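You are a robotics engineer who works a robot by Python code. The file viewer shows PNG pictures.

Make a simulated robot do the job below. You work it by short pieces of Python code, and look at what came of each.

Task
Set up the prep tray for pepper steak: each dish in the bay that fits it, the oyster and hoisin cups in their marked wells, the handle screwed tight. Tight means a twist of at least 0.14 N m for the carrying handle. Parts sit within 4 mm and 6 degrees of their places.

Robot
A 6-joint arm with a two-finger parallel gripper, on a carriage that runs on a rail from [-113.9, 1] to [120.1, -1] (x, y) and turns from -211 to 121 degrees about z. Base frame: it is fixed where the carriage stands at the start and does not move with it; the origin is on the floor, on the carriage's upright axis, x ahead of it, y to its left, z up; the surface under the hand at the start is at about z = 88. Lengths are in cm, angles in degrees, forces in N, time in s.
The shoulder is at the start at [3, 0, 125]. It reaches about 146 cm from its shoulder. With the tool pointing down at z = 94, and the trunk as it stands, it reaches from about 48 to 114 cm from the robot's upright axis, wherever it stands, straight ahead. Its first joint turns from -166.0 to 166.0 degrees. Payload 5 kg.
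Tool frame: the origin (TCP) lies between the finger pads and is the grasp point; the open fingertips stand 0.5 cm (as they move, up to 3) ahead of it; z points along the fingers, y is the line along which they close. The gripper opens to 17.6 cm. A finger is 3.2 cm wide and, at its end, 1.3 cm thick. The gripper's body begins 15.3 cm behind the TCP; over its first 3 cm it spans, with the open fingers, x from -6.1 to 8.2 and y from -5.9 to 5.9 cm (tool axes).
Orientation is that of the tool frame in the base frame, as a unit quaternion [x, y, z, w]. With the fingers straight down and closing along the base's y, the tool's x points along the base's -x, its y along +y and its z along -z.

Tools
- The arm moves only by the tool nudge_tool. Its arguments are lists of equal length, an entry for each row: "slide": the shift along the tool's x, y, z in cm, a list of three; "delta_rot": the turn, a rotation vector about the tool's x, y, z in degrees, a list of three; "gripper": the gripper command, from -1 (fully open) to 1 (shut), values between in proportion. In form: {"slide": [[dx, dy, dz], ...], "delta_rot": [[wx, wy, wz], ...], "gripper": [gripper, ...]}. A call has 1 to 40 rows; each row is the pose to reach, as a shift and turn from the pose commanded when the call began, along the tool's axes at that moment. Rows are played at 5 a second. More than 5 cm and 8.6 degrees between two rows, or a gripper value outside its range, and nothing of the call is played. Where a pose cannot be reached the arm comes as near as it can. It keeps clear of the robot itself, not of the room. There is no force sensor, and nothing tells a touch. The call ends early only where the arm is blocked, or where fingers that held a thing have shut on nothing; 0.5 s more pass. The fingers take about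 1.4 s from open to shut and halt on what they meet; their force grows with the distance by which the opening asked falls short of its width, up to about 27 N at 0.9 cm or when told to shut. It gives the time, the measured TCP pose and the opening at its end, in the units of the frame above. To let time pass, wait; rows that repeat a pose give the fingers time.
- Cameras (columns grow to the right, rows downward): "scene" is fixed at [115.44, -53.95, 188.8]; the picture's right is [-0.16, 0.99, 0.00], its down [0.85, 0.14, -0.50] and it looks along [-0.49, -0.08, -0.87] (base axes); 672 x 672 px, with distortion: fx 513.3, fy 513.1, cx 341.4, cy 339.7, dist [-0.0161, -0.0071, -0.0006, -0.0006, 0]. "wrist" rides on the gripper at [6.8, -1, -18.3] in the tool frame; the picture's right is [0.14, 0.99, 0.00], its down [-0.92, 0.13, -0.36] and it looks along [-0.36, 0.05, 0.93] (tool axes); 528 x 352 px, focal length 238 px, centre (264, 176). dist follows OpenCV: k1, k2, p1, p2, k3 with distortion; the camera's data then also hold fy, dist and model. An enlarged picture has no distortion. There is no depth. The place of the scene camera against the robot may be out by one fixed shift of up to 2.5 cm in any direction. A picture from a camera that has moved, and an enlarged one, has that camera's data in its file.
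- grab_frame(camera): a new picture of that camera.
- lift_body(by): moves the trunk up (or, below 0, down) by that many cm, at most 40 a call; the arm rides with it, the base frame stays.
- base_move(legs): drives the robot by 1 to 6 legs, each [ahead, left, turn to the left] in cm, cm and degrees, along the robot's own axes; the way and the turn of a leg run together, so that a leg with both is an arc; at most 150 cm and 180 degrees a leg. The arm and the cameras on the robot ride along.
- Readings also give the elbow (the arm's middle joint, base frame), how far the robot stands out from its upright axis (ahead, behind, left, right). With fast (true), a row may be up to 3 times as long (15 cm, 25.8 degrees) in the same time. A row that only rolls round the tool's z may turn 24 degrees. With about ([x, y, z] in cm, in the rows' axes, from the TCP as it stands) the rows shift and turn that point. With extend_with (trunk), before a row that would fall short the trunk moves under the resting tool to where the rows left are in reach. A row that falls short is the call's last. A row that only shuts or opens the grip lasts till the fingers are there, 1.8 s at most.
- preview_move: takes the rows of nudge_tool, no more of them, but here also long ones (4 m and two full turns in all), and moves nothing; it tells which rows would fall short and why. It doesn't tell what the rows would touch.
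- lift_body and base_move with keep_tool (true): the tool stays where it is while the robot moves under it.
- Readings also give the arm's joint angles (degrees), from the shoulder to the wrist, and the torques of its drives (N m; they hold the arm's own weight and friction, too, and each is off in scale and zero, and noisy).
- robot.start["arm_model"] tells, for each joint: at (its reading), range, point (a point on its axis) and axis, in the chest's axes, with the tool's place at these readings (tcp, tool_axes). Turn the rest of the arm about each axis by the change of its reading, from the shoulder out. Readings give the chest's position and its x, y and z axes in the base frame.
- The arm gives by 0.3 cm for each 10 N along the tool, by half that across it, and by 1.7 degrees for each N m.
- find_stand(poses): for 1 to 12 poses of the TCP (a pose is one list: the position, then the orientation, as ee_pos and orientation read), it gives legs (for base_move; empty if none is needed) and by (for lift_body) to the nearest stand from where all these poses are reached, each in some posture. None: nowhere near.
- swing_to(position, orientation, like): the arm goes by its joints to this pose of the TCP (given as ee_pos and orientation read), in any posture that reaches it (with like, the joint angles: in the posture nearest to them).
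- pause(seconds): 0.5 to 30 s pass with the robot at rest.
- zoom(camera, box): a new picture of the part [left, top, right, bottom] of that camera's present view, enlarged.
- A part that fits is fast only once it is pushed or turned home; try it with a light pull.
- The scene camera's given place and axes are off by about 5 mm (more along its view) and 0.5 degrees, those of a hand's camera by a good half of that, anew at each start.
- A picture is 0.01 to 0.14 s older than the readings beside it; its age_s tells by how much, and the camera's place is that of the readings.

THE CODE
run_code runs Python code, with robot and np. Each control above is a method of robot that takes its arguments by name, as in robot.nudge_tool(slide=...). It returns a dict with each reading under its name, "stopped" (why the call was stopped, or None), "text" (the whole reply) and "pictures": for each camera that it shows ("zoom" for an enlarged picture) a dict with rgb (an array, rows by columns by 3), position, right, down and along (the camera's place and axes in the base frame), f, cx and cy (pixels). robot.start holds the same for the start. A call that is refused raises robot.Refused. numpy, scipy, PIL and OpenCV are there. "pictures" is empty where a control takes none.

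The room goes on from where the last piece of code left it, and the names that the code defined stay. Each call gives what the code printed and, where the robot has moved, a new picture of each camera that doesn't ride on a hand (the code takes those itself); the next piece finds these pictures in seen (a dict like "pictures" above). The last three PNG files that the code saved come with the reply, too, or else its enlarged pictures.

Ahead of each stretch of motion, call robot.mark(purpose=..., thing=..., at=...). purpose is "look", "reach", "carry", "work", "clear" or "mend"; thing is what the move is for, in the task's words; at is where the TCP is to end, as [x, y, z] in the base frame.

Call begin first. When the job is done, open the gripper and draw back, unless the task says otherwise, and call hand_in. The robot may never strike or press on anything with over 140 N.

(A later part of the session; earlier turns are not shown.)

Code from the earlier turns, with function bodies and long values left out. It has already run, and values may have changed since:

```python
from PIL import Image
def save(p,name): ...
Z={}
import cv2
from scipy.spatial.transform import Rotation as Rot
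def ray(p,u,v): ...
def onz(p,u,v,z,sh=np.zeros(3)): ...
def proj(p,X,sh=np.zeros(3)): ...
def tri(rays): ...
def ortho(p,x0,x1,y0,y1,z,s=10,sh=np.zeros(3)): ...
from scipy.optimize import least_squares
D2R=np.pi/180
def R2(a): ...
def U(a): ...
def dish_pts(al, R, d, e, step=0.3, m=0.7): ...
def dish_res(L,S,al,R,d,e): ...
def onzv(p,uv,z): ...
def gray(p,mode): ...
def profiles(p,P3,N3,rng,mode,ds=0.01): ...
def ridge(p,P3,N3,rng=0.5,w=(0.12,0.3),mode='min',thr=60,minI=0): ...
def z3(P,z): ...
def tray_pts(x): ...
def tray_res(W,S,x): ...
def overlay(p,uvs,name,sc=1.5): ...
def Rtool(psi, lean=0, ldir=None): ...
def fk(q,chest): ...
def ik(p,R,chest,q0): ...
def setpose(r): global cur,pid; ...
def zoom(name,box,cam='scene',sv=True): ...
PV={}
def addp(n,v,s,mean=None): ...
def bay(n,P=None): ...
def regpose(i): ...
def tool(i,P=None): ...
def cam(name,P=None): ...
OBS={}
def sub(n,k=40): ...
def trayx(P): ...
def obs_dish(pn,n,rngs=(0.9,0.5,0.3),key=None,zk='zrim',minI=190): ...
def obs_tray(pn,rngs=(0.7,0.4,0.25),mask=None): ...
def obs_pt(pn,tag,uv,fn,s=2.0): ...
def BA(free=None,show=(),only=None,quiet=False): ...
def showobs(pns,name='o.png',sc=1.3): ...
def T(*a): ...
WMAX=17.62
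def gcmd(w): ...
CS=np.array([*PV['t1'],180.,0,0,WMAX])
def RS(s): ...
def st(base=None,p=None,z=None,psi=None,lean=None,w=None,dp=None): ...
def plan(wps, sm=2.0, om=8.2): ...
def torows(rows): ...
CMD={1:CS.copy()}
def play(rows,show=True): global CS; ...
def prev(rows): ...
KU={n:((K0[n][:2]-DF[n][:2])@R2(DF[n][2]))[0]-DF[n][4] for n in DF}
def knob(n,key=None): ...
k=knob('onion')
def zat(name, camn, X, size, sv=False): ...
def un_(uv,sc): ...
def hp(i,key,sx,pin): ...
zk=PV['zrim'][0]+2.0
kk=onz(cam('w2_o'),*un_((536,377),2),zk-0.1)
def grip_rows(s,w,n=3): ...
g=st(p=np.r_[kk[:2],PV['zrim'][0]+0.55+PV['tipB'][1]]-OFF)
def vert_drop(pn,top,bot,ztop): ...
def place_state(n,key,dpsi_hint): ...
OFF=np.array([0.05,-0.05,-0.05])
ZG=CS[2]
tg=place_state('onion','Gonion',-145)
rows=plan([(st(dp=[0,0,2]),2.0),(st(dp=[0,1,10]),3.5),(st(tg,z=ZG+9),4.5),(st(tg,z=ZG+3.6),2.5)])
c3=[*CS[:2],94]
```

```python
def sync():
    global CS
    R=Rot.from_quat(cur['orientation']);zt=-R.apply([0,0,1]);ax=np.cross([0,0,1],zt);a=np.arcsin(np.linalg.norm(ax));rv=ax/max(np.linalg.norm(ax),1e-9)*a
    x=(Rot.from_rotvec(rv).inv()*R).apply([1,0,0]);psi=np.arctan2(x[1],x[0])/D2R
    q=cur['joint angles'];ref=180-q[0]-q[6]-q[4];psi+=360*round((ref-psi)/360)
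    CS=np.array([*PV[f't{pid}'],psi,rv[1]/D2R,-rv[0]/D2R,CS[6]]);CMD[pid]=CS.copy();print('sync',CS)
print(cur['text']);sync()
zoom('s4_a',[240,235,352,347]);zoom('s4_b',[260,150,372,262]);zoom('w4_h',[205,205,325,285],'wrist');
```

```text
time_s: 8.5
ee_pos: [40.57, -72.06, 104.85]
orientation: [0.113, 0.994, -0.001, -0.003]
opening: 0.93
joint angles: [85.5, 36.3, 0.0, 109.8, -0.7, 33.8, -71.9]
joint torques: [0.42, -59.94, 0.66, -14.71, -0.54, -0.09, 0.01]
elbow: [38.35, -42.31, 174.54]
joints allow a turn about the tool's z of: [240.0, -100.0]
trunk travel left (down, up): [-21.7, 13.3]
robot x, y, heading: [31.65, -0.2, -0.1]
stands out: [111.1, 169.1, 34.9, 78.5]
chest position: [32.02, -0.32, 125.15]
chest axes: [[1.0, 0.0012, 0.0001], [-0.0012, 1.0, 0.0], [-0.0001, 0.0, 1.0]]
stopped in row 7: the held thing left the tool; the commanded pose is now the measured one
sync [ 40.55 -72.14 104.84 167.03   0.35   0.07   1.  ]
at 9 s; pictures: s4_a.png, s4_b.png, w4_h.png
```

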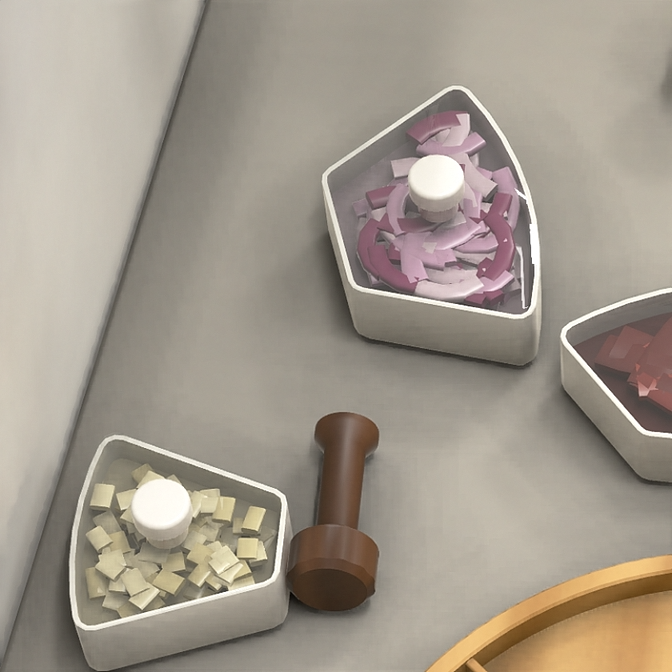

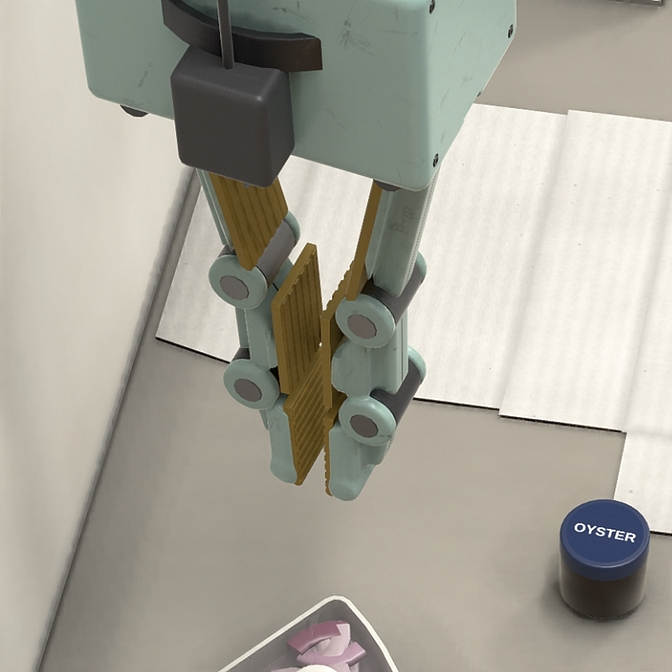

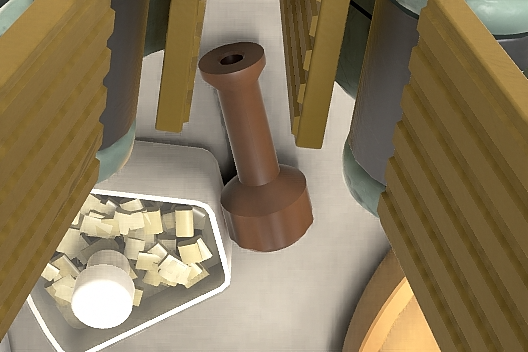

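```python
print([repr(gcmd(w)) for w in rows[:9,6]],repr(gcmd(1.0)))
k=onz(cam('s4_a'),436,178,zk-0.05)[:2];print(k)
addp('Eonion',[*(k-10.65*U(110)),110],10)
obs_dish('s4_a','onion',rngs=(1.0,0.8,0.4,0.3),key='Eonion')
BA(free=['Eonion'],show=['Eonion'],only=lambda k:k[1]=='Eonion');print(knob('onion','Eonion'))
obs_dish('s4_a','garlic',rngs=(0.6,0.4,0.3));del OBS[('s4_a','Dgarlic')]
zoom('s4_c',[318,245,430,357],sv=0);obs_dish('s4_c','beef',rngs=(0.6,0.4,0.3));del OBS[('s4_c','Dbeef')]
a=Z['s3_o']['rgb'][290:450,255:415];b=Z['s4_a']['rgb'][140:240,386:486];c_=Z['w1']['rgb'][105:185,143:223]
Image.fromarray(np.hstack([cv2.resize(i,(500,500),interpolation=cv2.INTER_CUBIC) for i in(a,b,c_)])).save('o.png')
```

```text
['0.8864926220204313', '0.8864926220204313', '0.8864926220204313', '0.8864926220204313', '0.8864926220204313', '0.8864926220204313', '0.8864926220204313', '0.8864926220204313', '0.8864926220204313'] 0.8864926220204313
[ 44.72 -72.34]
s4_a onion 86 91 res 0.004 [0.71 0.31 4.06]
rms {}
Eonion [ 49.06 -82.03 114.04] +- [0.03 0.02 0.18]
[ 44.73 -72.32]
s4_a garlic 75 75 res 0.003 [0.   0.   0.03]
s4_c beef 125 125 res 0.003 [ 0.    0.   -0.01]
at 9 s; pictures: o.png
```

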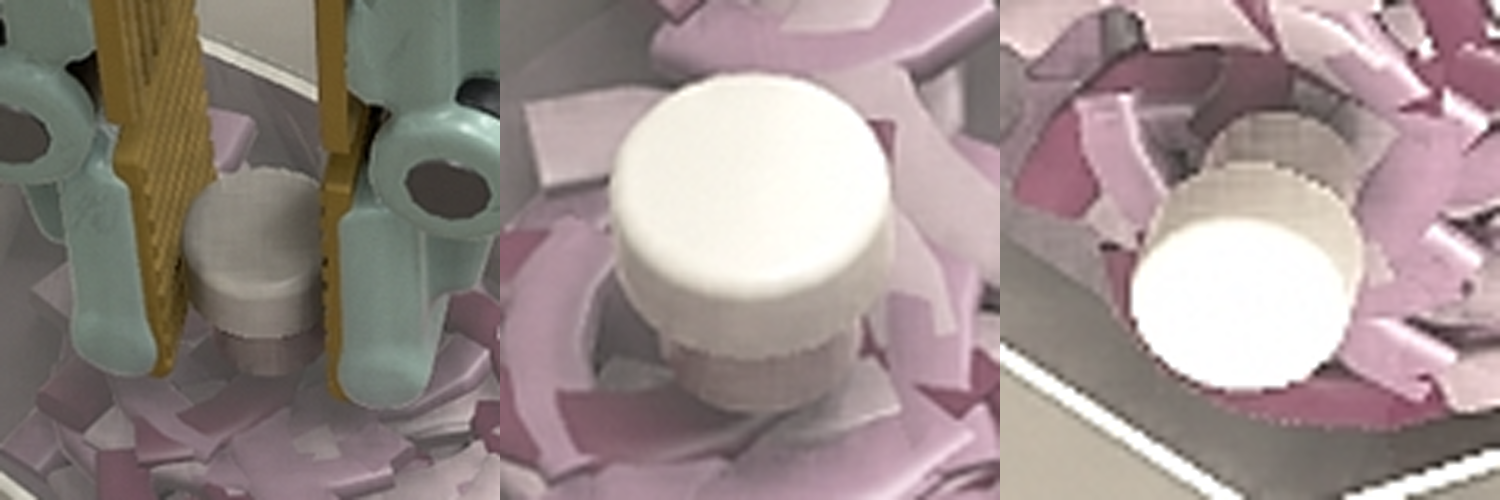

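```python
def gcmd(w): return float(np.round(np.clip(1-2*w/WMAX,-1,1),4))
k=knob('onion','Eonion');OFF=np.zeros(3)
ZG=94.8
g=st(p=k,z=ZG,psi=160,lean=[0,0],w=5)
rows=plan([(st(g,z=99.5),2.2),(g,1.8)]);rows[:,6]=5
robot.mark(purpose='mend',thing='onion dish',at=g[:3].round(1).tolist())
r=play(rows)
zat(f'w{pid}_o','wrist',[*k,92],190,True);zat(f's{pid}_o','scene',[*k,95],112,True)
obs_dish(f'w{pid}_o','onion',rngs=(0.4,0.3),key='Eonion',minI=170)
BA(free=[f't{pid}',f'r{pid}'],show=[f't{pid}'],only=lambda k:k[0]==f'w{pid}_o');print(k)
```

```text
pose 5 t=10.7 stopped=None cmd [ 44.73 -72.32  94.8  160.     0.     0.     5.  ] meas-cmd [0.07 0.01 0.17] rot [0.08 0.23 0.04] open 4.94 
  q [82.3, 44.0, 0.0, 110.3, -0.6, 25.9, -61.7] tq [1.5, -64.75, 1.95, -11.79, -0.15, -0.13, -0.23] chest [32.05, -0.32, 125.16]
w5_o onion 56 91 res 0.031 [-0.17 -0.04 -0.58]
rms {('w5_o', 'Eonion'): 0.74}
t5 [ 44.9  -72.32  94.87] +- [0.01 0.01 0.03]
[ 44.73 -72.32]
at 11 s; pictures: scene, w5_o.png, s5_o.png
```

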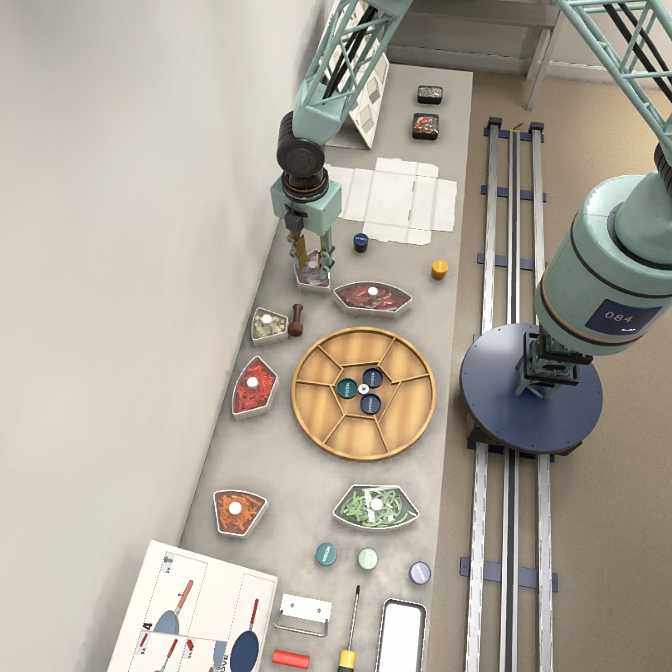

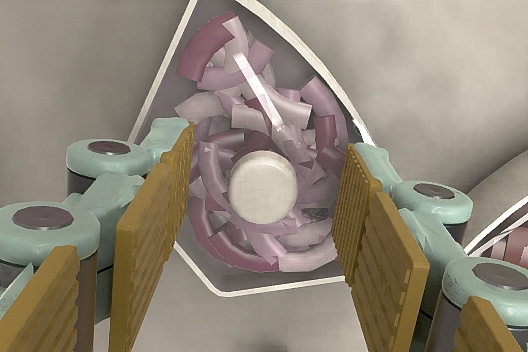

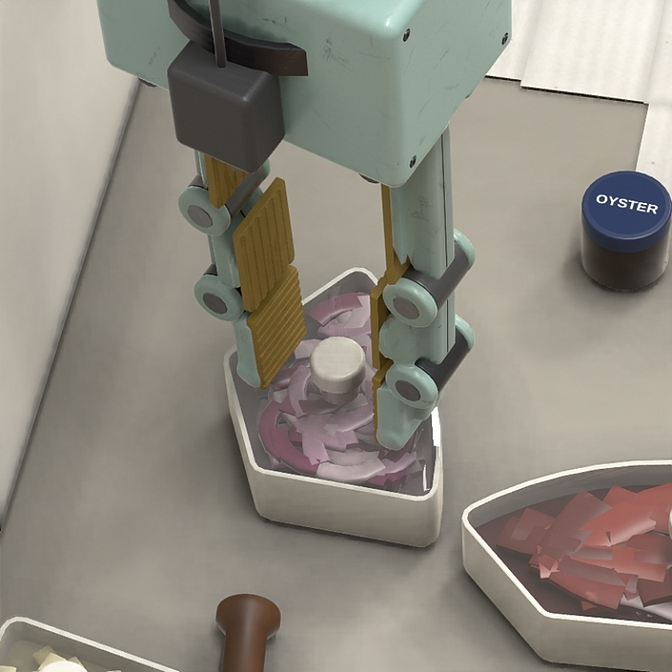

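```python
g=st(w=0)
rows=np.array([g,g,g,st(g,dp=[0,0,0.3]),st(g,dp=[0,0,0.7]),st(g,dp=[0,0,1.0])])
r=play(rows)
def fit_held(n,pns,x0=None,rngs=(0.6,0.4,0.3),tilt=3.0,verbose=True):
    # 6-dof pose of a held dish from pictures at the present pose: knob xy, rim z at the knob, heading, tilt
    al=bay(n)[1];ku=PV['shape'][0]+KU[n]*1.015;x=np.r_[x0,0,0][:6].astype(float);xi=x.copy()
    def loc(c,x):
        R=Rot.from_rotvec(np.r_[x[4:6],0]*D2R)*Rot.from_euler('z',x[3],degrees=True);q=dict(c);Ri=R.inv()
        q['position']=Ri.apply(c['position']-x[:3])+[ku,0,0]
        for a in('right','down','along'): q[a]=Ri.apply(c[a])
        return q
    cs=[cam(p) for p in pns];P_,N,S=dish_pts(al,*PV['shape'],step=0.2)
    for rng in rngs:
        ob=[ridge(loc(c,x),z3(P_,0),z3(N,0),rng,minI=170,thr=120) for c in cs]
        f=lambda x:np.concatenate([dish_res(onzv(loc(c,x),uv,0)[:,:2],S[ok],al,*PV['shape']) for c,(uv,ok) in zip(cs,ob)]+[x[4:6]/tilt*0.04,(x[2:3]-xi[2])*0.04])
        r=least_squares(f,x,loss='cauchy',f_scale=0.04);x=r.x
    if verbose: print('held',n,x,[int(o[1].sum()) for o in ob],len(S),'res',np.median(abs(r.fun)).round(3))
    global HUV;HUV={p:proj(loc(c,x),z3(P_,0)) for p,c in zip(pns,cs)}
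    return x
def inhand(x):
    t,R=tool(pid);Rd=Rot.from_rotvec(np.r_[x[4:6],0]*D2R)
    print(' in hand',R.inv().apply(x[:3]-t),'axis',R.inv().apply(Rd.apply([0,0,-1]))[:2]/D2R,'heading-psi',round(x[3]-CS[3],2))
def look_held(n,th,sv=True):
    zoom(f'w{pid}_d',[130,90,400,270],'wrist',sv);zat(f's{pid}_d','scene',CS[:3]-[0,0,3],130,sv)
    x=fit_held(n,[f'w{pid}_d',f's{pid}_d'],[*CS[:2],CS[2]-3.25,th]);inhand(x);return x
x=look_held('onion',114)
```

```text
pose 6 t=12.7 stopped=None cmd [ 44.73 -72.32  95.8  160.     0.     0.     0.  ] meas-cmd [ 0.2  -0.02 -0.04] rot [0.02 0.18 0.1 ] open 2.17 
  q [82.2, 43.3, 0.0, 110.2, -0.5, 26.6, -61.8] tq [2.45, -64.7, 1.93, -10.92, -0.13, -0.09, -0.2] chest [32.04, -0.32, 125.16]
held onion [ 44.8  -72.27  92.48 114.01  -0.23  -0.17] [87, 74] 136 res 0.011
 in hand [0.13 0.02 3.28] axis [-0.42 -0.12] heading-psi -45.99
at 13 s; pictures: scene, w6_d.png, s6_d.png
```

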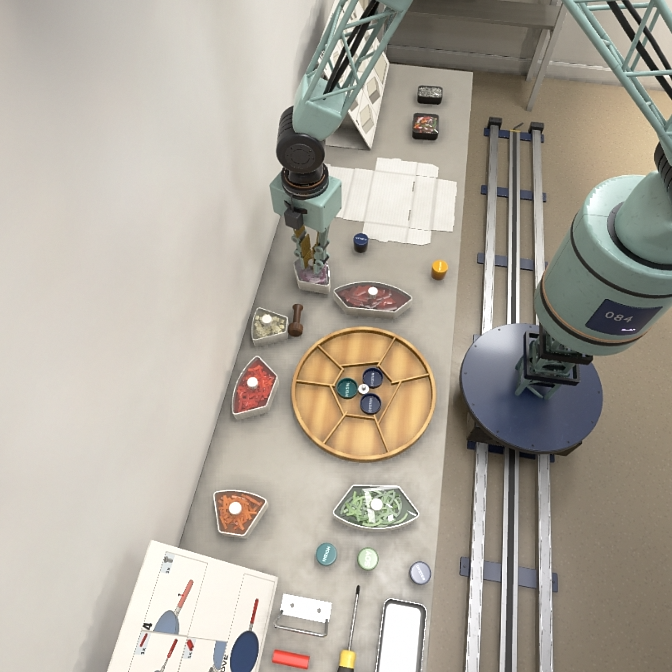

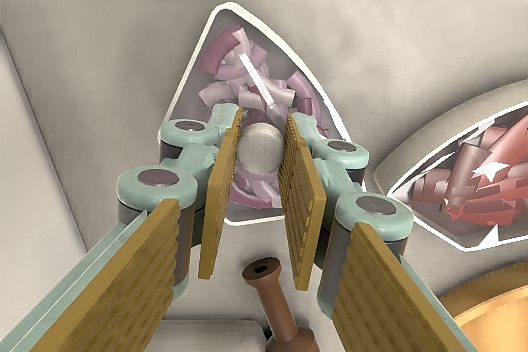

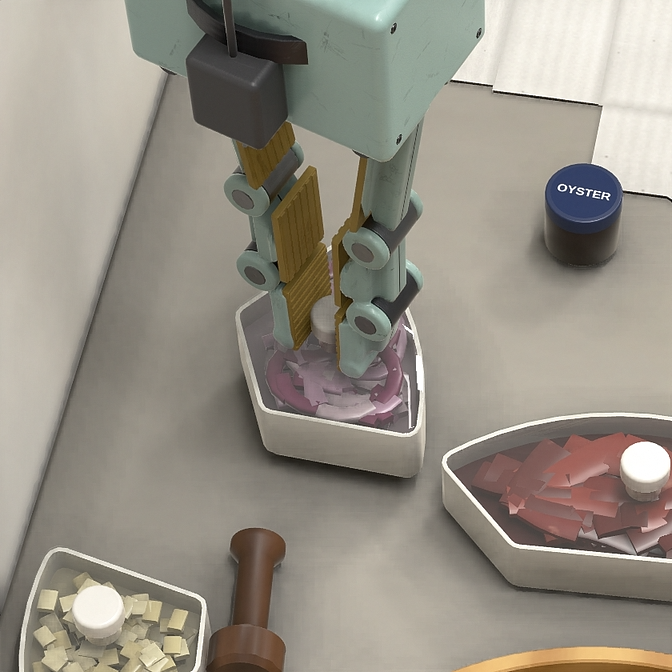

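```python
def target_from(n,x,hint):
    d=bay(n)[0]-x[3];d+=360*round((hint-d)/360);ku=PV['shape'][0]+KU[n]*1.015
    p=PV['tray'][:2]+ku*U(bay(n)[0])+R2(d)@(CS[:2]-x[:2])
    return st(p=p,psi=CS[3]+d,lean=R2(d)@CS[4:6])
tg=target_from('onion',x,-113);print(tg)
mid=st(CS+(tg-CS)*0.14,z=ZG+4.8)
robot.mark(purpose='carry',thing='onion dish',at=[*tg[:2].round(1).tolist(),round(ZG+1,1)])
rows=plan([(st(z=ZG+4.5),1.4),(mid,2.2)],sm=3,om=6)
r=play(rows)
if r['stopped']: sync()
x=look_held('onion',CS[3]-46)
```

```text
[ 83.39 -55.77  95.8   47.34   0.     0.     0.  ]
pose 7 t=15.0 stopped=None cmd [ 50.14 -70.    99.6  144.23   0.     0.     0.  ] meas-cmd [-0.03  0.16 -0.06] rot [-0.02 -0.11  0.05] open 2.17 
  q [77.9, 39.7, 0.0, 112.0, 0.2, 28.3, -42.3] tq [1.23, -61.98, 1.74, -13.17, -0.11, 0.15, -0.18] chest [32.04, -0.34, 125.16]
held onion [ 50.08 -69.78  96.14  98.32  -0.18  -0.01] [81, 86] 136 res 0.02
 in hand [0.07 0.02 3.4 ] axis [-0.02 -0.18] heading-psi -45.91
at 15 s; pictures: scene, w7_d.png, s7_d.png
```

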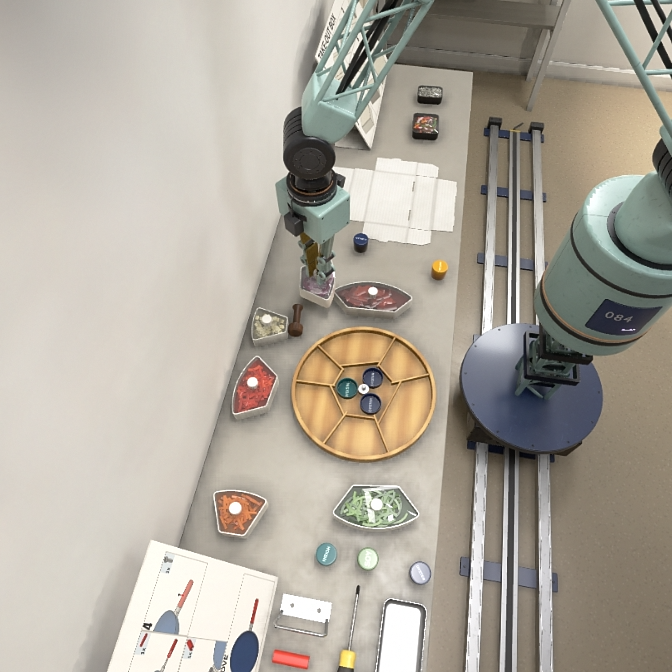

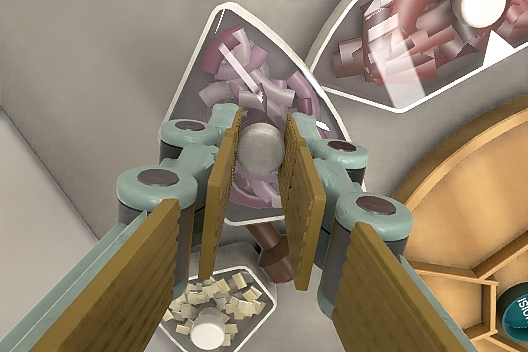

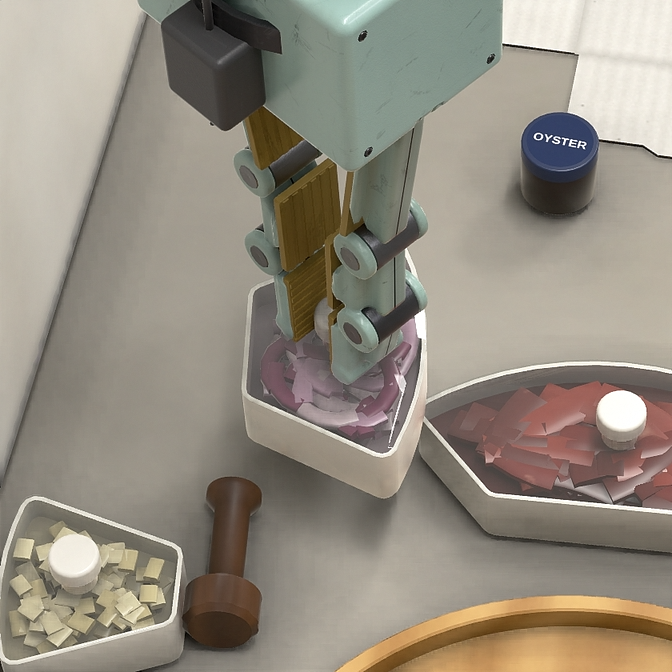

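```python
rows=plan([(st(tg,z=ZG+4.8),3.0),(st(tg,z=ZG+3.4),1.4)],sm=3,om=7)
r=play(rows)
if r['stopped']: sync()
x=look_held('onion',CS[3]-46)
save(Z[f'wrist{pid}'],'w.png')
```

```text
pose 8 t=18.8 stopped=None cmd [ 83.39 -55.77  98.2   47.34   0.     0.     0.  ] meas-cmd [ 0.12 -0.01 -0.01] rot [-0.02 -0.05  0.32] open 2.17 
  q [49.0, 41.9, 0.0, 108.8, 0.0, 29.3, 83.4] tq [2.54, -64.73, 1.33, -12.18, -0.1, 0.06, -0.35] chest [32.05, -0.33, 125.15]
held onion [ 83.59 -55.67  94.77   2.2   -1.43   2.75] [85, 99] 136 res 0.014
 in hand [ 0.14 -0.02  3.42] axis [-2.93 -1.12] heading-psi -45.14
at 19 s; pictures: scene, w8_d.png, s8_d.png, w.png
```

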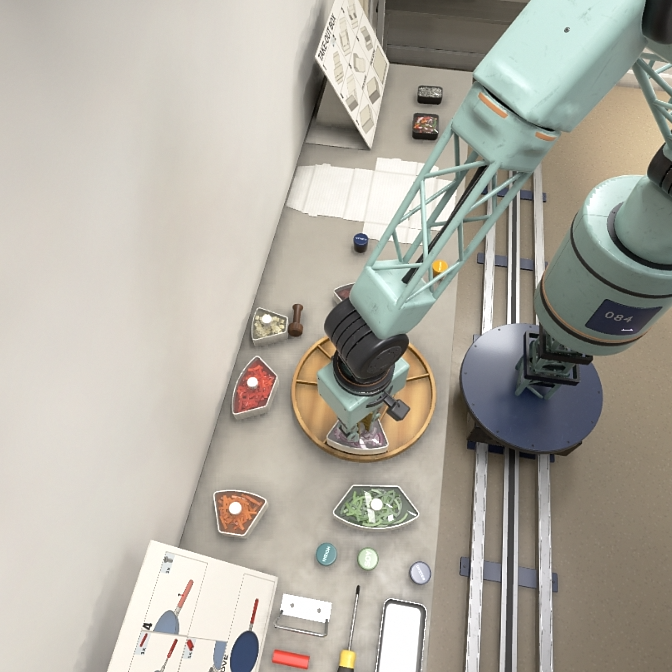

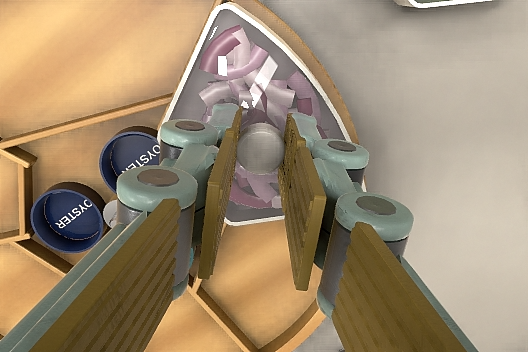

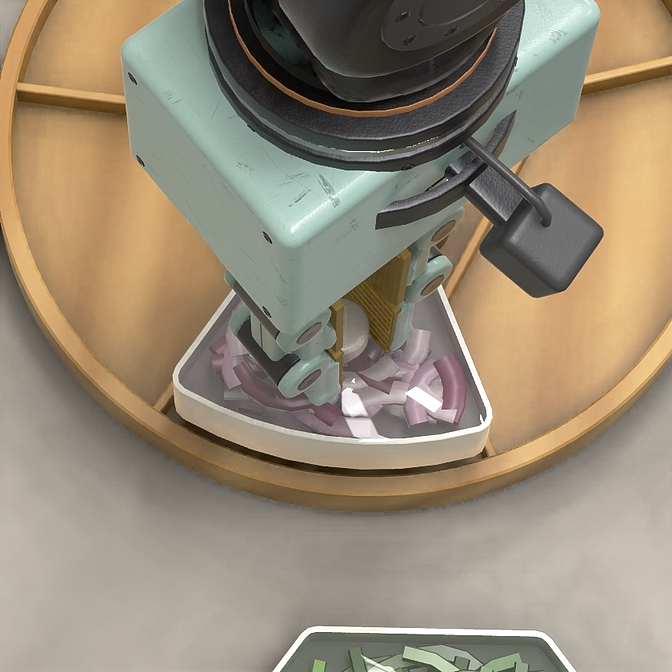

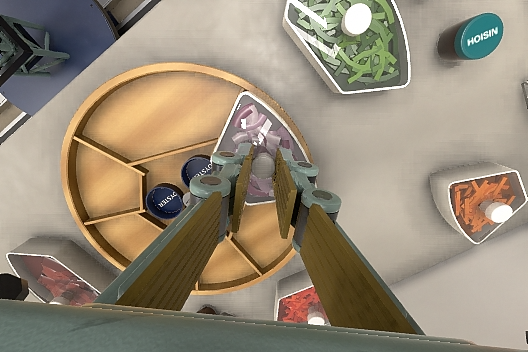

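```python
zoom('w8_t',[55,90,310,290],'wrist',0);zoom('w8_g',[270,0,420,100],'wrist',0);zoom('w8_c',[390,155,528,250],'wrist',0);zoom('w8_cup',[420,0,528,72],'wrist',0)
obs_tray('w8_t',rngs=(0.5,0.3,0.25));obs_dish('w8_g','green',rngs=(0.5,0.3));obs_dish('w8_c','carrot',rngs=(0.5,0.3),minI=170)
import time;t_=time.time()
CORE=['st','sr','mt','mr','fs','tray','td','zdiv','zrim','shape']
BA(show=CORE+['t8','r8','tipB']);print(time.time()-t_)
zoom('w8_d2',[195,85,345,210],'wrist',0)
x=fit_held('onion',['w8_d2','s8_d'],x);inhand(x)
print(target_from('onion',x,0)-CS)
showobs(['w8_t','w8_g','w8_c'])
Image.fromarray(np.dstack([gray(Z['w7_d'],'mean'),gray(Z['w8_d'],'mean'),gray(Z['w8_d'],'mean')]).astype('uint8')).resize((1056,704)).save('o2.png')
```

```text
w8_t tray 170 268 res 0.013 [-0.06 -0.06 -0.07]
w8_g green 66 112 res 0.006 [-0.06 -0.11 -0.  ]
w8_c carrot 76 82 res 0.007 [-0.08 -0.17 -0.21]
rms {('w1_tray', 'tray'): 0.78, ('s2_o', 'pin'): 0.63, ('w5_o', 'Eonion'): 0.7}
st [1.54 0.65 0.58] +- [0.17 0.13 0.22]
sr [-0.06 -0.45  0.05] +- [0.04 0.04 0.07]
mt [-0.1   0.07  0.11] +- [0.04 0.02 0.13]
mr [-0.1   0.01 -0.06] +- [0.05 0.07 0.07]
fs [1. 1.] +- [0. 0.]
tray [ 72.69 -56.15 113.33 159.3  232.32 271.29 334.31 388.26] +- [0.06 0.05 0.08 0.08 0.09 0.08 0.08 0.08]
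td [6.1] +- [0.01]
zdiv [90.34] +- [0.14]
zrim [91.62] +- [0.14]
shape [14.16  6.48  0.39] +- [0.04 0.03 0.01]
t8 [ 83.5  -55.77  98.21] +- [0.07 0.06 0.04]
r8 [ 0.04 -0.03 -0.04] +- [0.06 0.07 0.05]
tipB [2.53 2.8 ] +- [0.02 0.13]
2.00216007232666
held onion [ 83.57 -55.71  94.94   1.73  -0.22   0.29] [84, 99] 136 res 0.004
 in hand [0.09 0.01 3.27] axis [-0.35 -0.08] heading-psi -45.61
[-0.28 -0.2   0.   -0.45  0.    0.    0.  ]
at 19 s; pictures: o.png, o2.png
```

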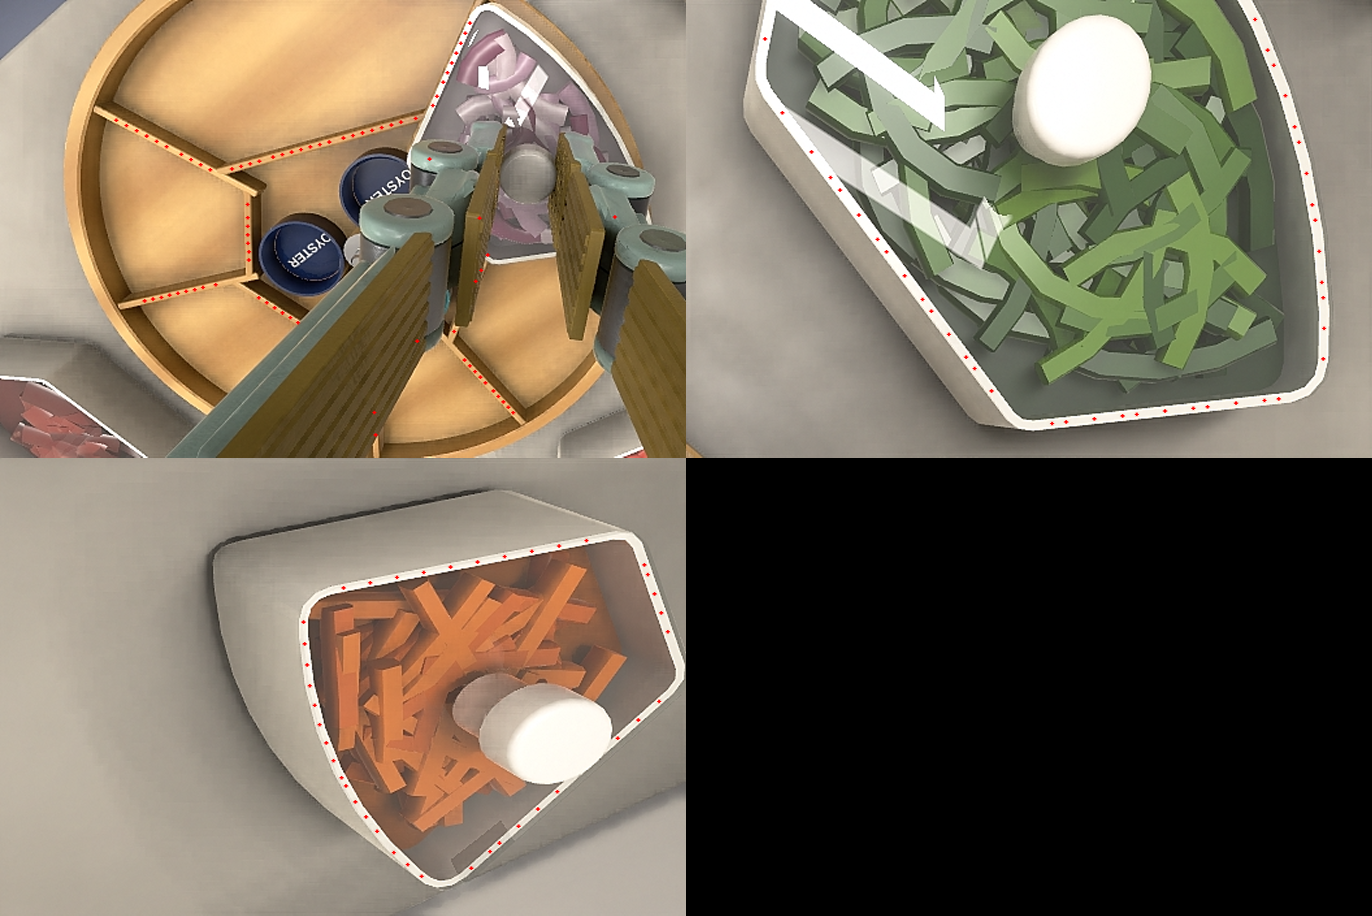

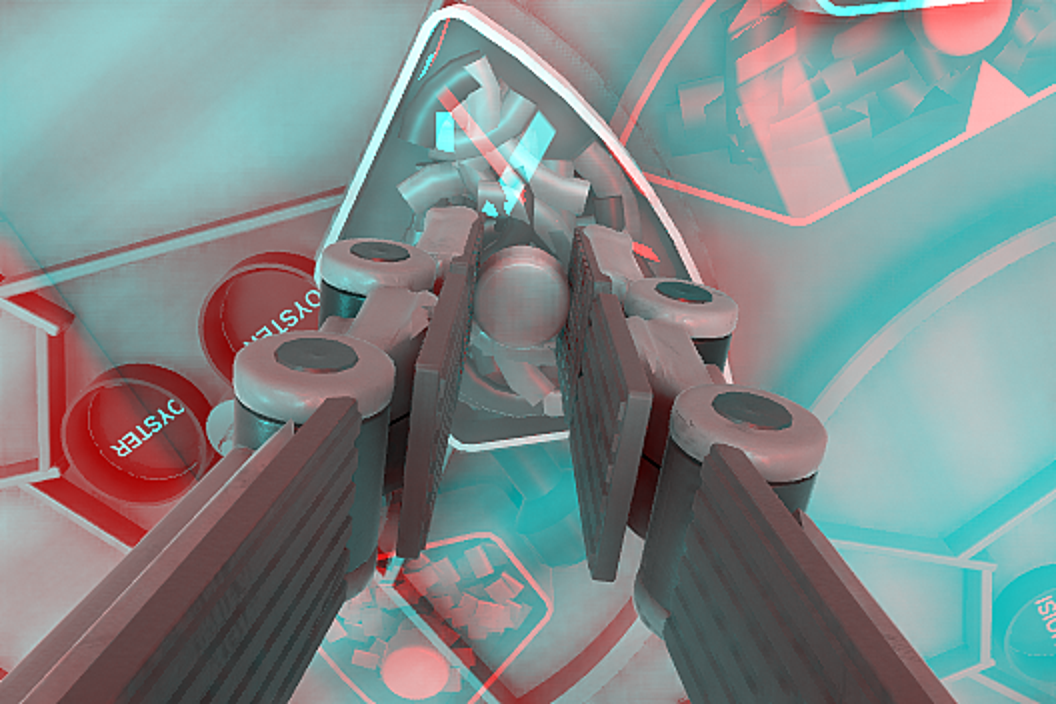

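```python
print('table',vert_drop('w8_c',(235,125),(166,73),PV['zrim'][0]))
tg=target_from('onion',x,0)
r=play(plan([(st(tg,dp=[0,0,-0.7]),0.6)],sm=1))
def look_held(n,th,sv=False,extra=True):
    i=pid;ws={'beef':230,'green':210,'red':190}.get(n,165)
    zat(f'w{i}_d','wrist',CS[:3]+RS(CS).apply([0,0,3.3]),ws*1.25,sv);zat(f's{i}_d','scene',CS[:3]-[0,0,3],125,sv)
    if extra:
        zat(f'w{i}_t','wrist',[*PV['tray'][:2],90],300);obs_tray(f'w{i}_t',rngs=(0.4,0.25))
        BA(free=[f't{i}',f'r{i}'],only=lambda k:k[0]==f'w{i}_t');print(' tool-cmd',PV[f't{i}']-CS[:3],(tool(i)[1]*RS(CS).inv()).as_rotvec()/D2R)
    x=fit_held(n,[f'w{i}_d',f's{i}_d'],[*(PV[f't{i}']+RS(CS).apply([0,0,1.7]))[:2],CS[2]-3.25,th]);inhand(x);print(' corr',target_from(n,x,0)-CS);return x
x=look_held('onion',CS[3]-46,True)
```

```text
table (np.float64(88.07460266558492), array([-5.51,  9.71]))
pose 9 t=19.6 stopped=None cmd [ 83.11 -55.97  97.5   46.89   0.     0.     0.  ] meas-cmd [ 0.19  0.13 -0.06] rot [ 0.04 -0.08  0.34] open 2.17 
  q [49.2, 42.5, 0.0, 108.9, 0.1, 28.6, 83.5] tq [0.18, -65.56, 1.74, -11.51, -0.21, -0.04, -0.11] chest [32.05, -0.34, 125.15]
w9_t tray 163 268 res 0.022 [ 0.08  0.07 -0.08]
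rms {}
 tool-cmd [ 0.09  0.07 -0.09] [-0.05 -0.1   0.41]
held onion [ 83.27 -55.87  94.05   1.43  -0.76   0.85] [84, 99] 136 res 0.011
 in hand [0.08 0.02 3.37] axis [-1.16 -0.22] heading-psi -45.47
 corr [ 0.02 -0.05  0.   -0.14  0.    0.    0.  ]
at 20 s; pictures: scene, w9_d.png, s9_d.png
```

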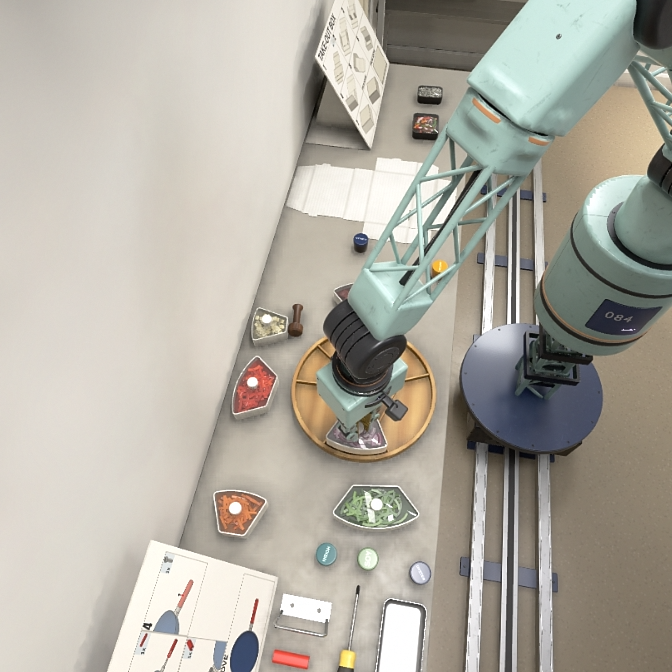

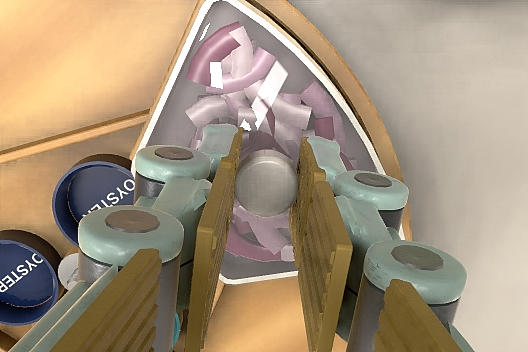

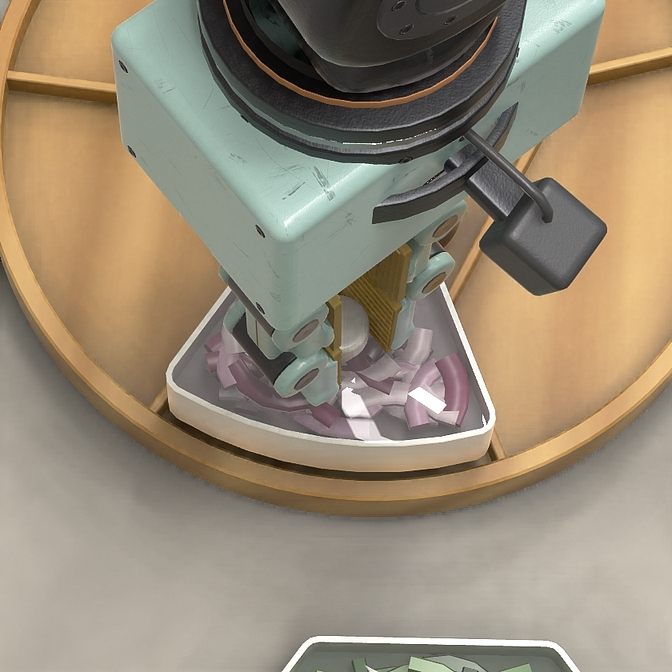

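```python
tg=target_from('onion',x,0)
r=play(plan([(st(tg,z=95.95),0.7)],sm=1.5))
x=look_held('onion',CS[3]-46,True)
```

```text
pose 10 t=20.6 stopped=None cmd [ 83.13 -56.02  95.95  46.75   0.     0.     0.  ] meas-cmd [-0.02 -0.03  0.04] rot [0.12 0.04 0.06] open 2.17 
  q [49.3, 43.5, 0.0, 108.9, 0.2, 27.6, 83.8] tq [0.54, -59.61, 1.3, -12.1, -0.36, -0.76, -0.25] chest [32.02, -0.31, 125.16]
w10_t tray 172 268 res 0.014 [-0.01 -0.05  0.08]
rms {}
 tool-cmd [0.03 0.02 0.09] [ 0.11  0.06 -0.01]
held onion [ 83.22 -55.94  92.76   0.76   0.06   0.34] [83, 98] 136 res 0.005
 in hand [0.09 0.01 3.28] axis [-0.22 -0.17] heading-psi -46.0
 corr [0.07 0.02 0.   0.53 0.   0.   0.  ]
at 21 s; pictures: scene, w10_d.png, s10_d.png
```

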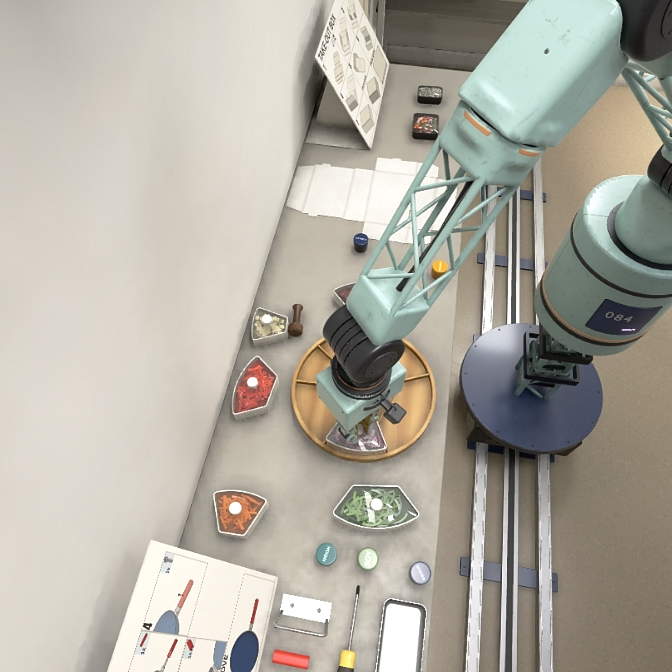

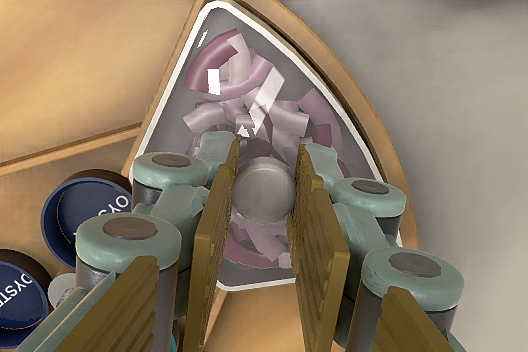

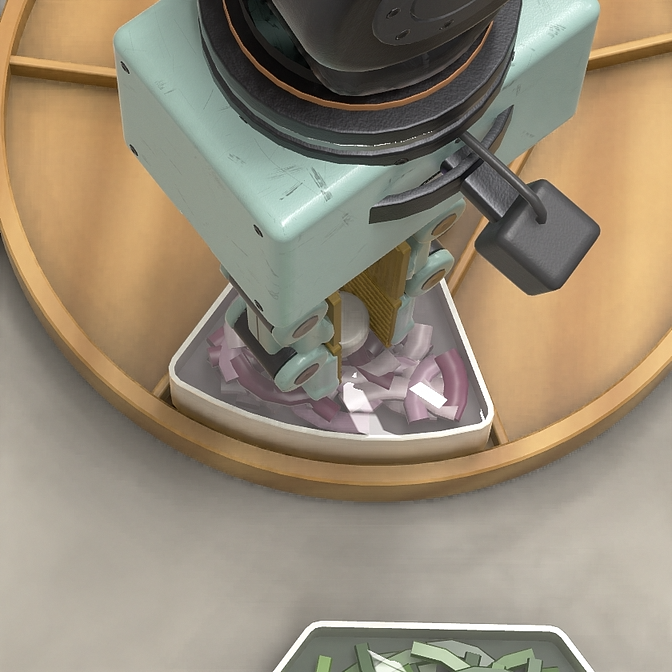

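```python
def torows(rows):
    R0=RS(CS);rv=[];last=np.zeros(3)
    for s in rows:
        v=(R0.inv()*RS(s)).as_rotvec()/D2R;n=np.linalg.norm(v)
        if n>1e-6:
            v=min([v*(1+360*k/n) for k in(-2,-1,0,1)],key=lambda a:np.linalg.norm(a-last))
        rv.append(v.round(4).tolist());last=v
    return dict(slide=[R0.inv().apply(s[:3]-CS[:3]).round(4).tolist() for s in rows],delta_rot=rv,gripper=[gcmd(s[6]) for s in rows])
def go(rows,show=True):
    r=play(rows,show)
    if r['stopped']:
        sync();raise RuntimeError(r['stopped'])
    return r
def mk(pur,thing,s): robot.mark(purpose=pur,thing=thing,at=[round(float(a),1) for a in s[:3]])
NM={'onion':'onion dish','green':'green pepper dish','beef':'beef dish','garlic':'garlic dish','red':'red pepper dish','carrot':'carrot dish'}
def release(thing,w=4.6):
    mk('clear',thing,CS);go(np.array([st(w=w)]),False)
ZG=94.9
def reach_dish(n,psi,zt,lean=(0,0),via=None,zg=None):
    g=st(p=knob(n),z=zg or ZG,psi=psi,lean=lean,w=4.6)
    # keep the knob head on the tool's axis when leaning
    zt_=RS(g).apply([0,0,1]);g[:2]-=zt_[:2]*(g[2]-93.15)/-zt_[2]
    mk('reach',NM[n],g)
    wps=[(st(z=zt),2.5)]+([(v,4.5) for v in via] if via else [])+[(st(g,z=zt-0.5),4.5),(g,2.0)]
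    rows=plan(wps);rows=np.vstack([rows,[st(g,w=0)]*2])
    return rows
release(NM['onion'])
rows=reach_dish('green',35,100.3);print(rows[:,:4])
go(rows)
x=look_held('green',8.2,True,extra=False);print(knob('green'))
```

```text
[[ 83.13 -56.02  96.54  46.75]
 [ 83.15 -56.01  98.25  46.74]
 [ 84.35 -55.51  99.79  45.67]
 [ 87.42 -54.23 100.14  42.96]
 [ 91.25 -52.63  99.99  39.57]
 [ 94.66 -51.21  99.66  36.56]
 [ 96.3  -50.53  98.54  35.12]
 [ 96.43 -50.47  96.75  35.  ]
 [ 96.43 -50.47  95.37  35.  ]
 [ 96.43 -50.47  94.9   35.  ]
 [ 96.43 -50.47  94.9   35.  ]
 [ 96.43 -50.47  94.9   35.  ]]
pose 12 t=24.7 stopped=None cmd [ 96.43 -50.47  94.9   35.     0.     0.     0.  ] meas-cmd [-0.16 -0.06 -0.17] rot [-0.02  0.06  0.25] open 2.11 
  q [39.5, 47.3, 0.0, 101.2, 0.0, 31.5, 105.4] tq [0.94, -67.51, 2.15, -14.39, -0.36, -0.02, -0.14] chest [32.04, -0.33, 125.16]
held green [ 96.37 -50.38  91.59   8.38  -0.76  -0.55] [122, 94] 167 res 0.005
 in hand [ 0.17 -0.06  3.14] axis [0.08 0.96] heading-psi -26.62
 corr [ -33.71   -8.41    0.   -172.57    0.      0.      0.  ]
[ 96.43 -50.47]
at 25 s; pictures: scene, w12_d.png, s12_d.png
```

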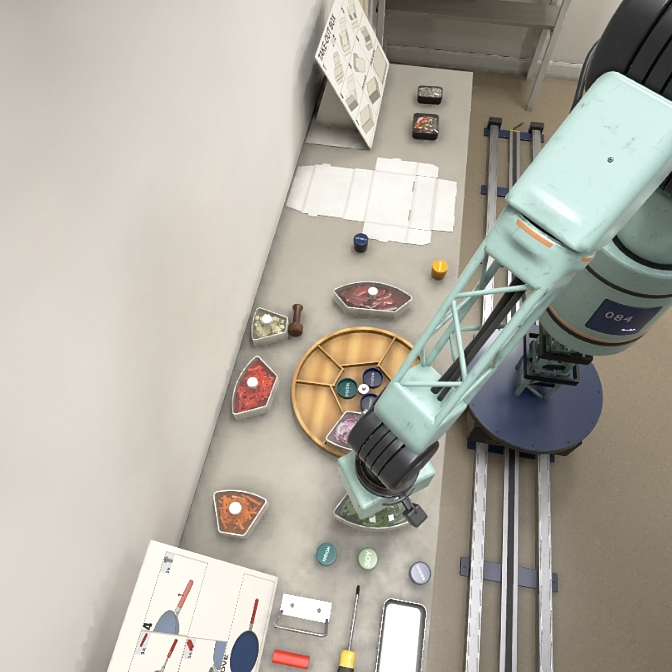

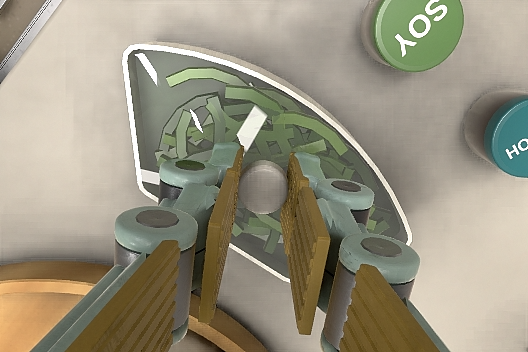

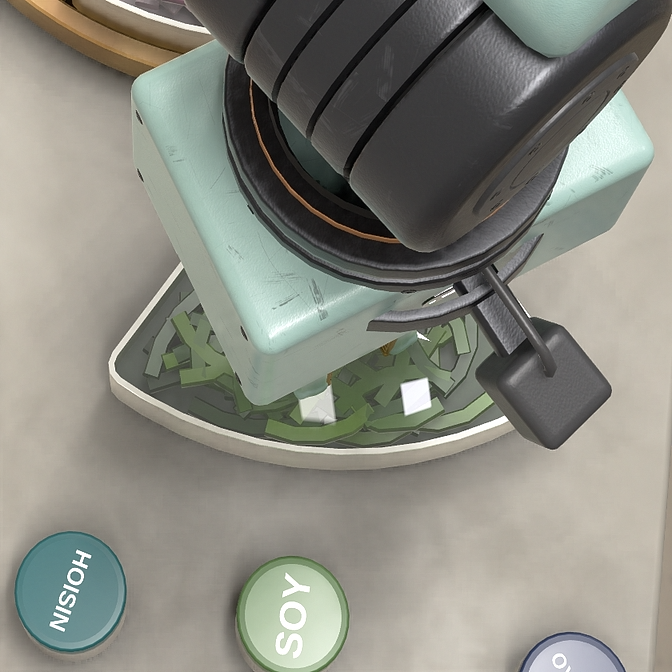

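```python
zat('w12_hoi','wrist',[106,-58.3,91.7],110);zat('w12_oy','wrist',[106.5,-41.2,91.7],130)
def carry_dish(n,x,hint,lift,lift0=None,via=None):
    z0=CS[2];tg=target_from(n,x,hint);mk('carry',NM[n],st(tg,z=z0+1.1))
    wps=[(st(z=z0+(lift0 or lift)),1.8)]+[(st(CS+(tg-CS)*f,z=z0+h,dp=dp),3.0) for f,h,dp in (via or [])]+[(st(tg,z=z0+lift),3.0),(st(tg,z=z0+3.1),1.8)]
    return plan(wps,sm=3,om=7.5)
rows=carry_dish('green',x,187,5.5,7.0,via=[(0.12,8.3,[0,0.5,0]),(0.68,8.3,[0,1.0,0])]);print(len(rows));prev(rows)
go(rows)
x=look_held('green',CS[3]-26.7,True)
```

```text
34
every row is in reach
pose 13 t=32.0 stopped=None cmd [ 62.72 -58.88  98.   222.43   0.     0.     0.  ] meas-cmd [ 0.08  0.1  -0.03] rot [-0.    0.35 -0.26] open 2.11 
  q [64.6, 37.9, 0.0, 120.7, -0.8, 21.4, -105.9] tq [1.37, -58.0, 1.6, -9.57, -0.12, -0.04, -0.23] chest [32.04, -0.33, 125.16]
w13_t tray 149 268 res 0.03 [-0.09  0.02 -0.06]
rms {('w13_t', 'tray'): 0.7}
 tool-cmd [0.12 0.03 0.03] [-0.01  0.28 -0.23]
held green [ 62.72 -58.97  94.9  195.2   -0.23   0.18] [119, 129] 167 res 0.004
 in hand [ 0.16 -0.03  3.13] axis [ 0.07 -0.23] heading-psi -27.23
 corr [0.07 0.02 0.   0.61 0.   0.   0.  ]
at 32 s; pictures: scene, w13_d.png, s13_d.png
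```

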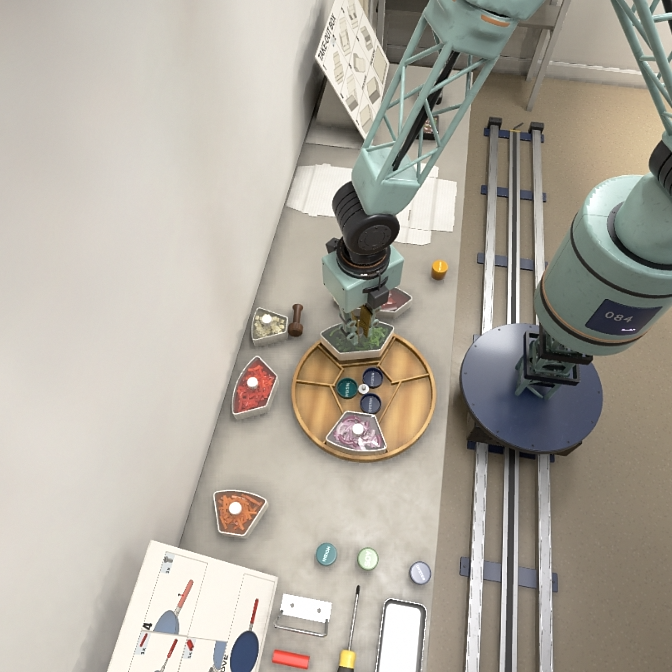

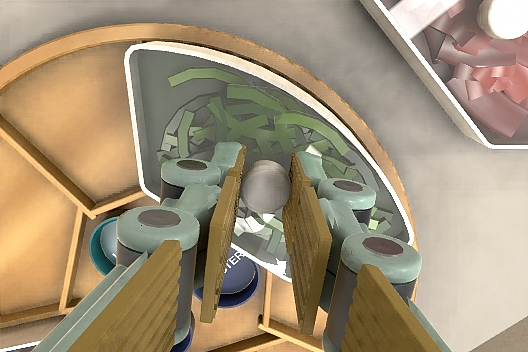

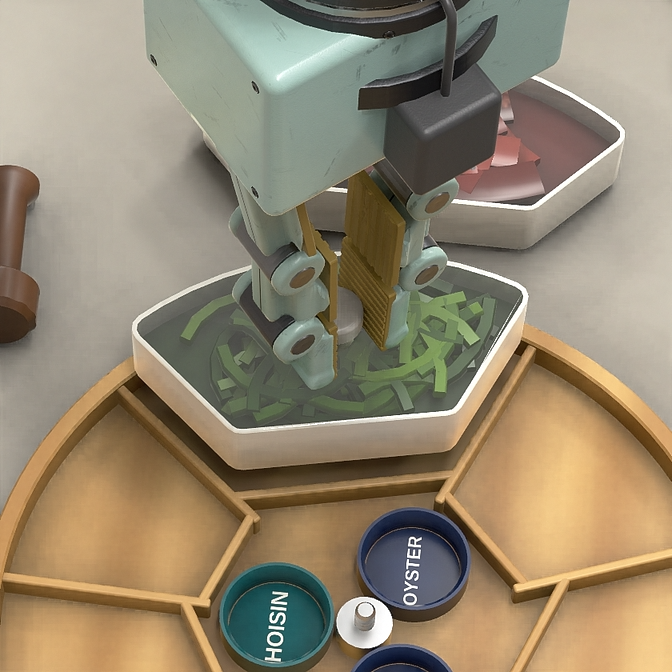

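```python
ZSEAT=92.76
def lower_dish(n,x):
    tg=target_from(n,x,0);assert np.linalg.norm((tg-CS)[:2])<0.6 and abs(tg[3]-CS[3])<3
    dz=x[2]-ZSEAT-0.03;th=x[3]+tg[3]-CS[3]
    go(plan([(st(tg,dp=[0,0,-0.3]),0.5,1),(st(tg,dp=[0,0,-dz]),0.7)],sm=1.2))
    return look_held(n,th,True)
x=lower_dish('green',x)
```

```text
pose 14 t=33.3 stopped=None cmd [ 62.79 -58.86  95.89 223.04   0.     0.     0.  ] meas-cmd [0.1  0.18 0.07] rot [-0.11  0.25  0.21] open 2.11 
  q [64.5, 39.8, 0.0, 120.8, -0.9, 19.5, -106.8] tq [2.53, -55.68, 1.49, -8.64, -0.65, -0.57, -0.01] chest [32.04, -0.32, 125.16]
w14_t tray 143 268 res 0.018 [0.02 0.1  0.13]
rms {}
 tool-cmd [0.07 0.08 0.08] [-0.11  0.23  0.1 ]
held green [ 62.76 -58.93  92.79 196.27   0.01   0.02] [119, 131] 167 res 0.005
 in hand [ 0.16 -0.05  3.17] axis [-0.24 -0.06] heading-psi -26.77
 corr [ 0.03 -0.02  0.   -0.46  0.    0.    0.  ]
at 33 s; pictures: scene, w14_d.png, s14_d.png
```

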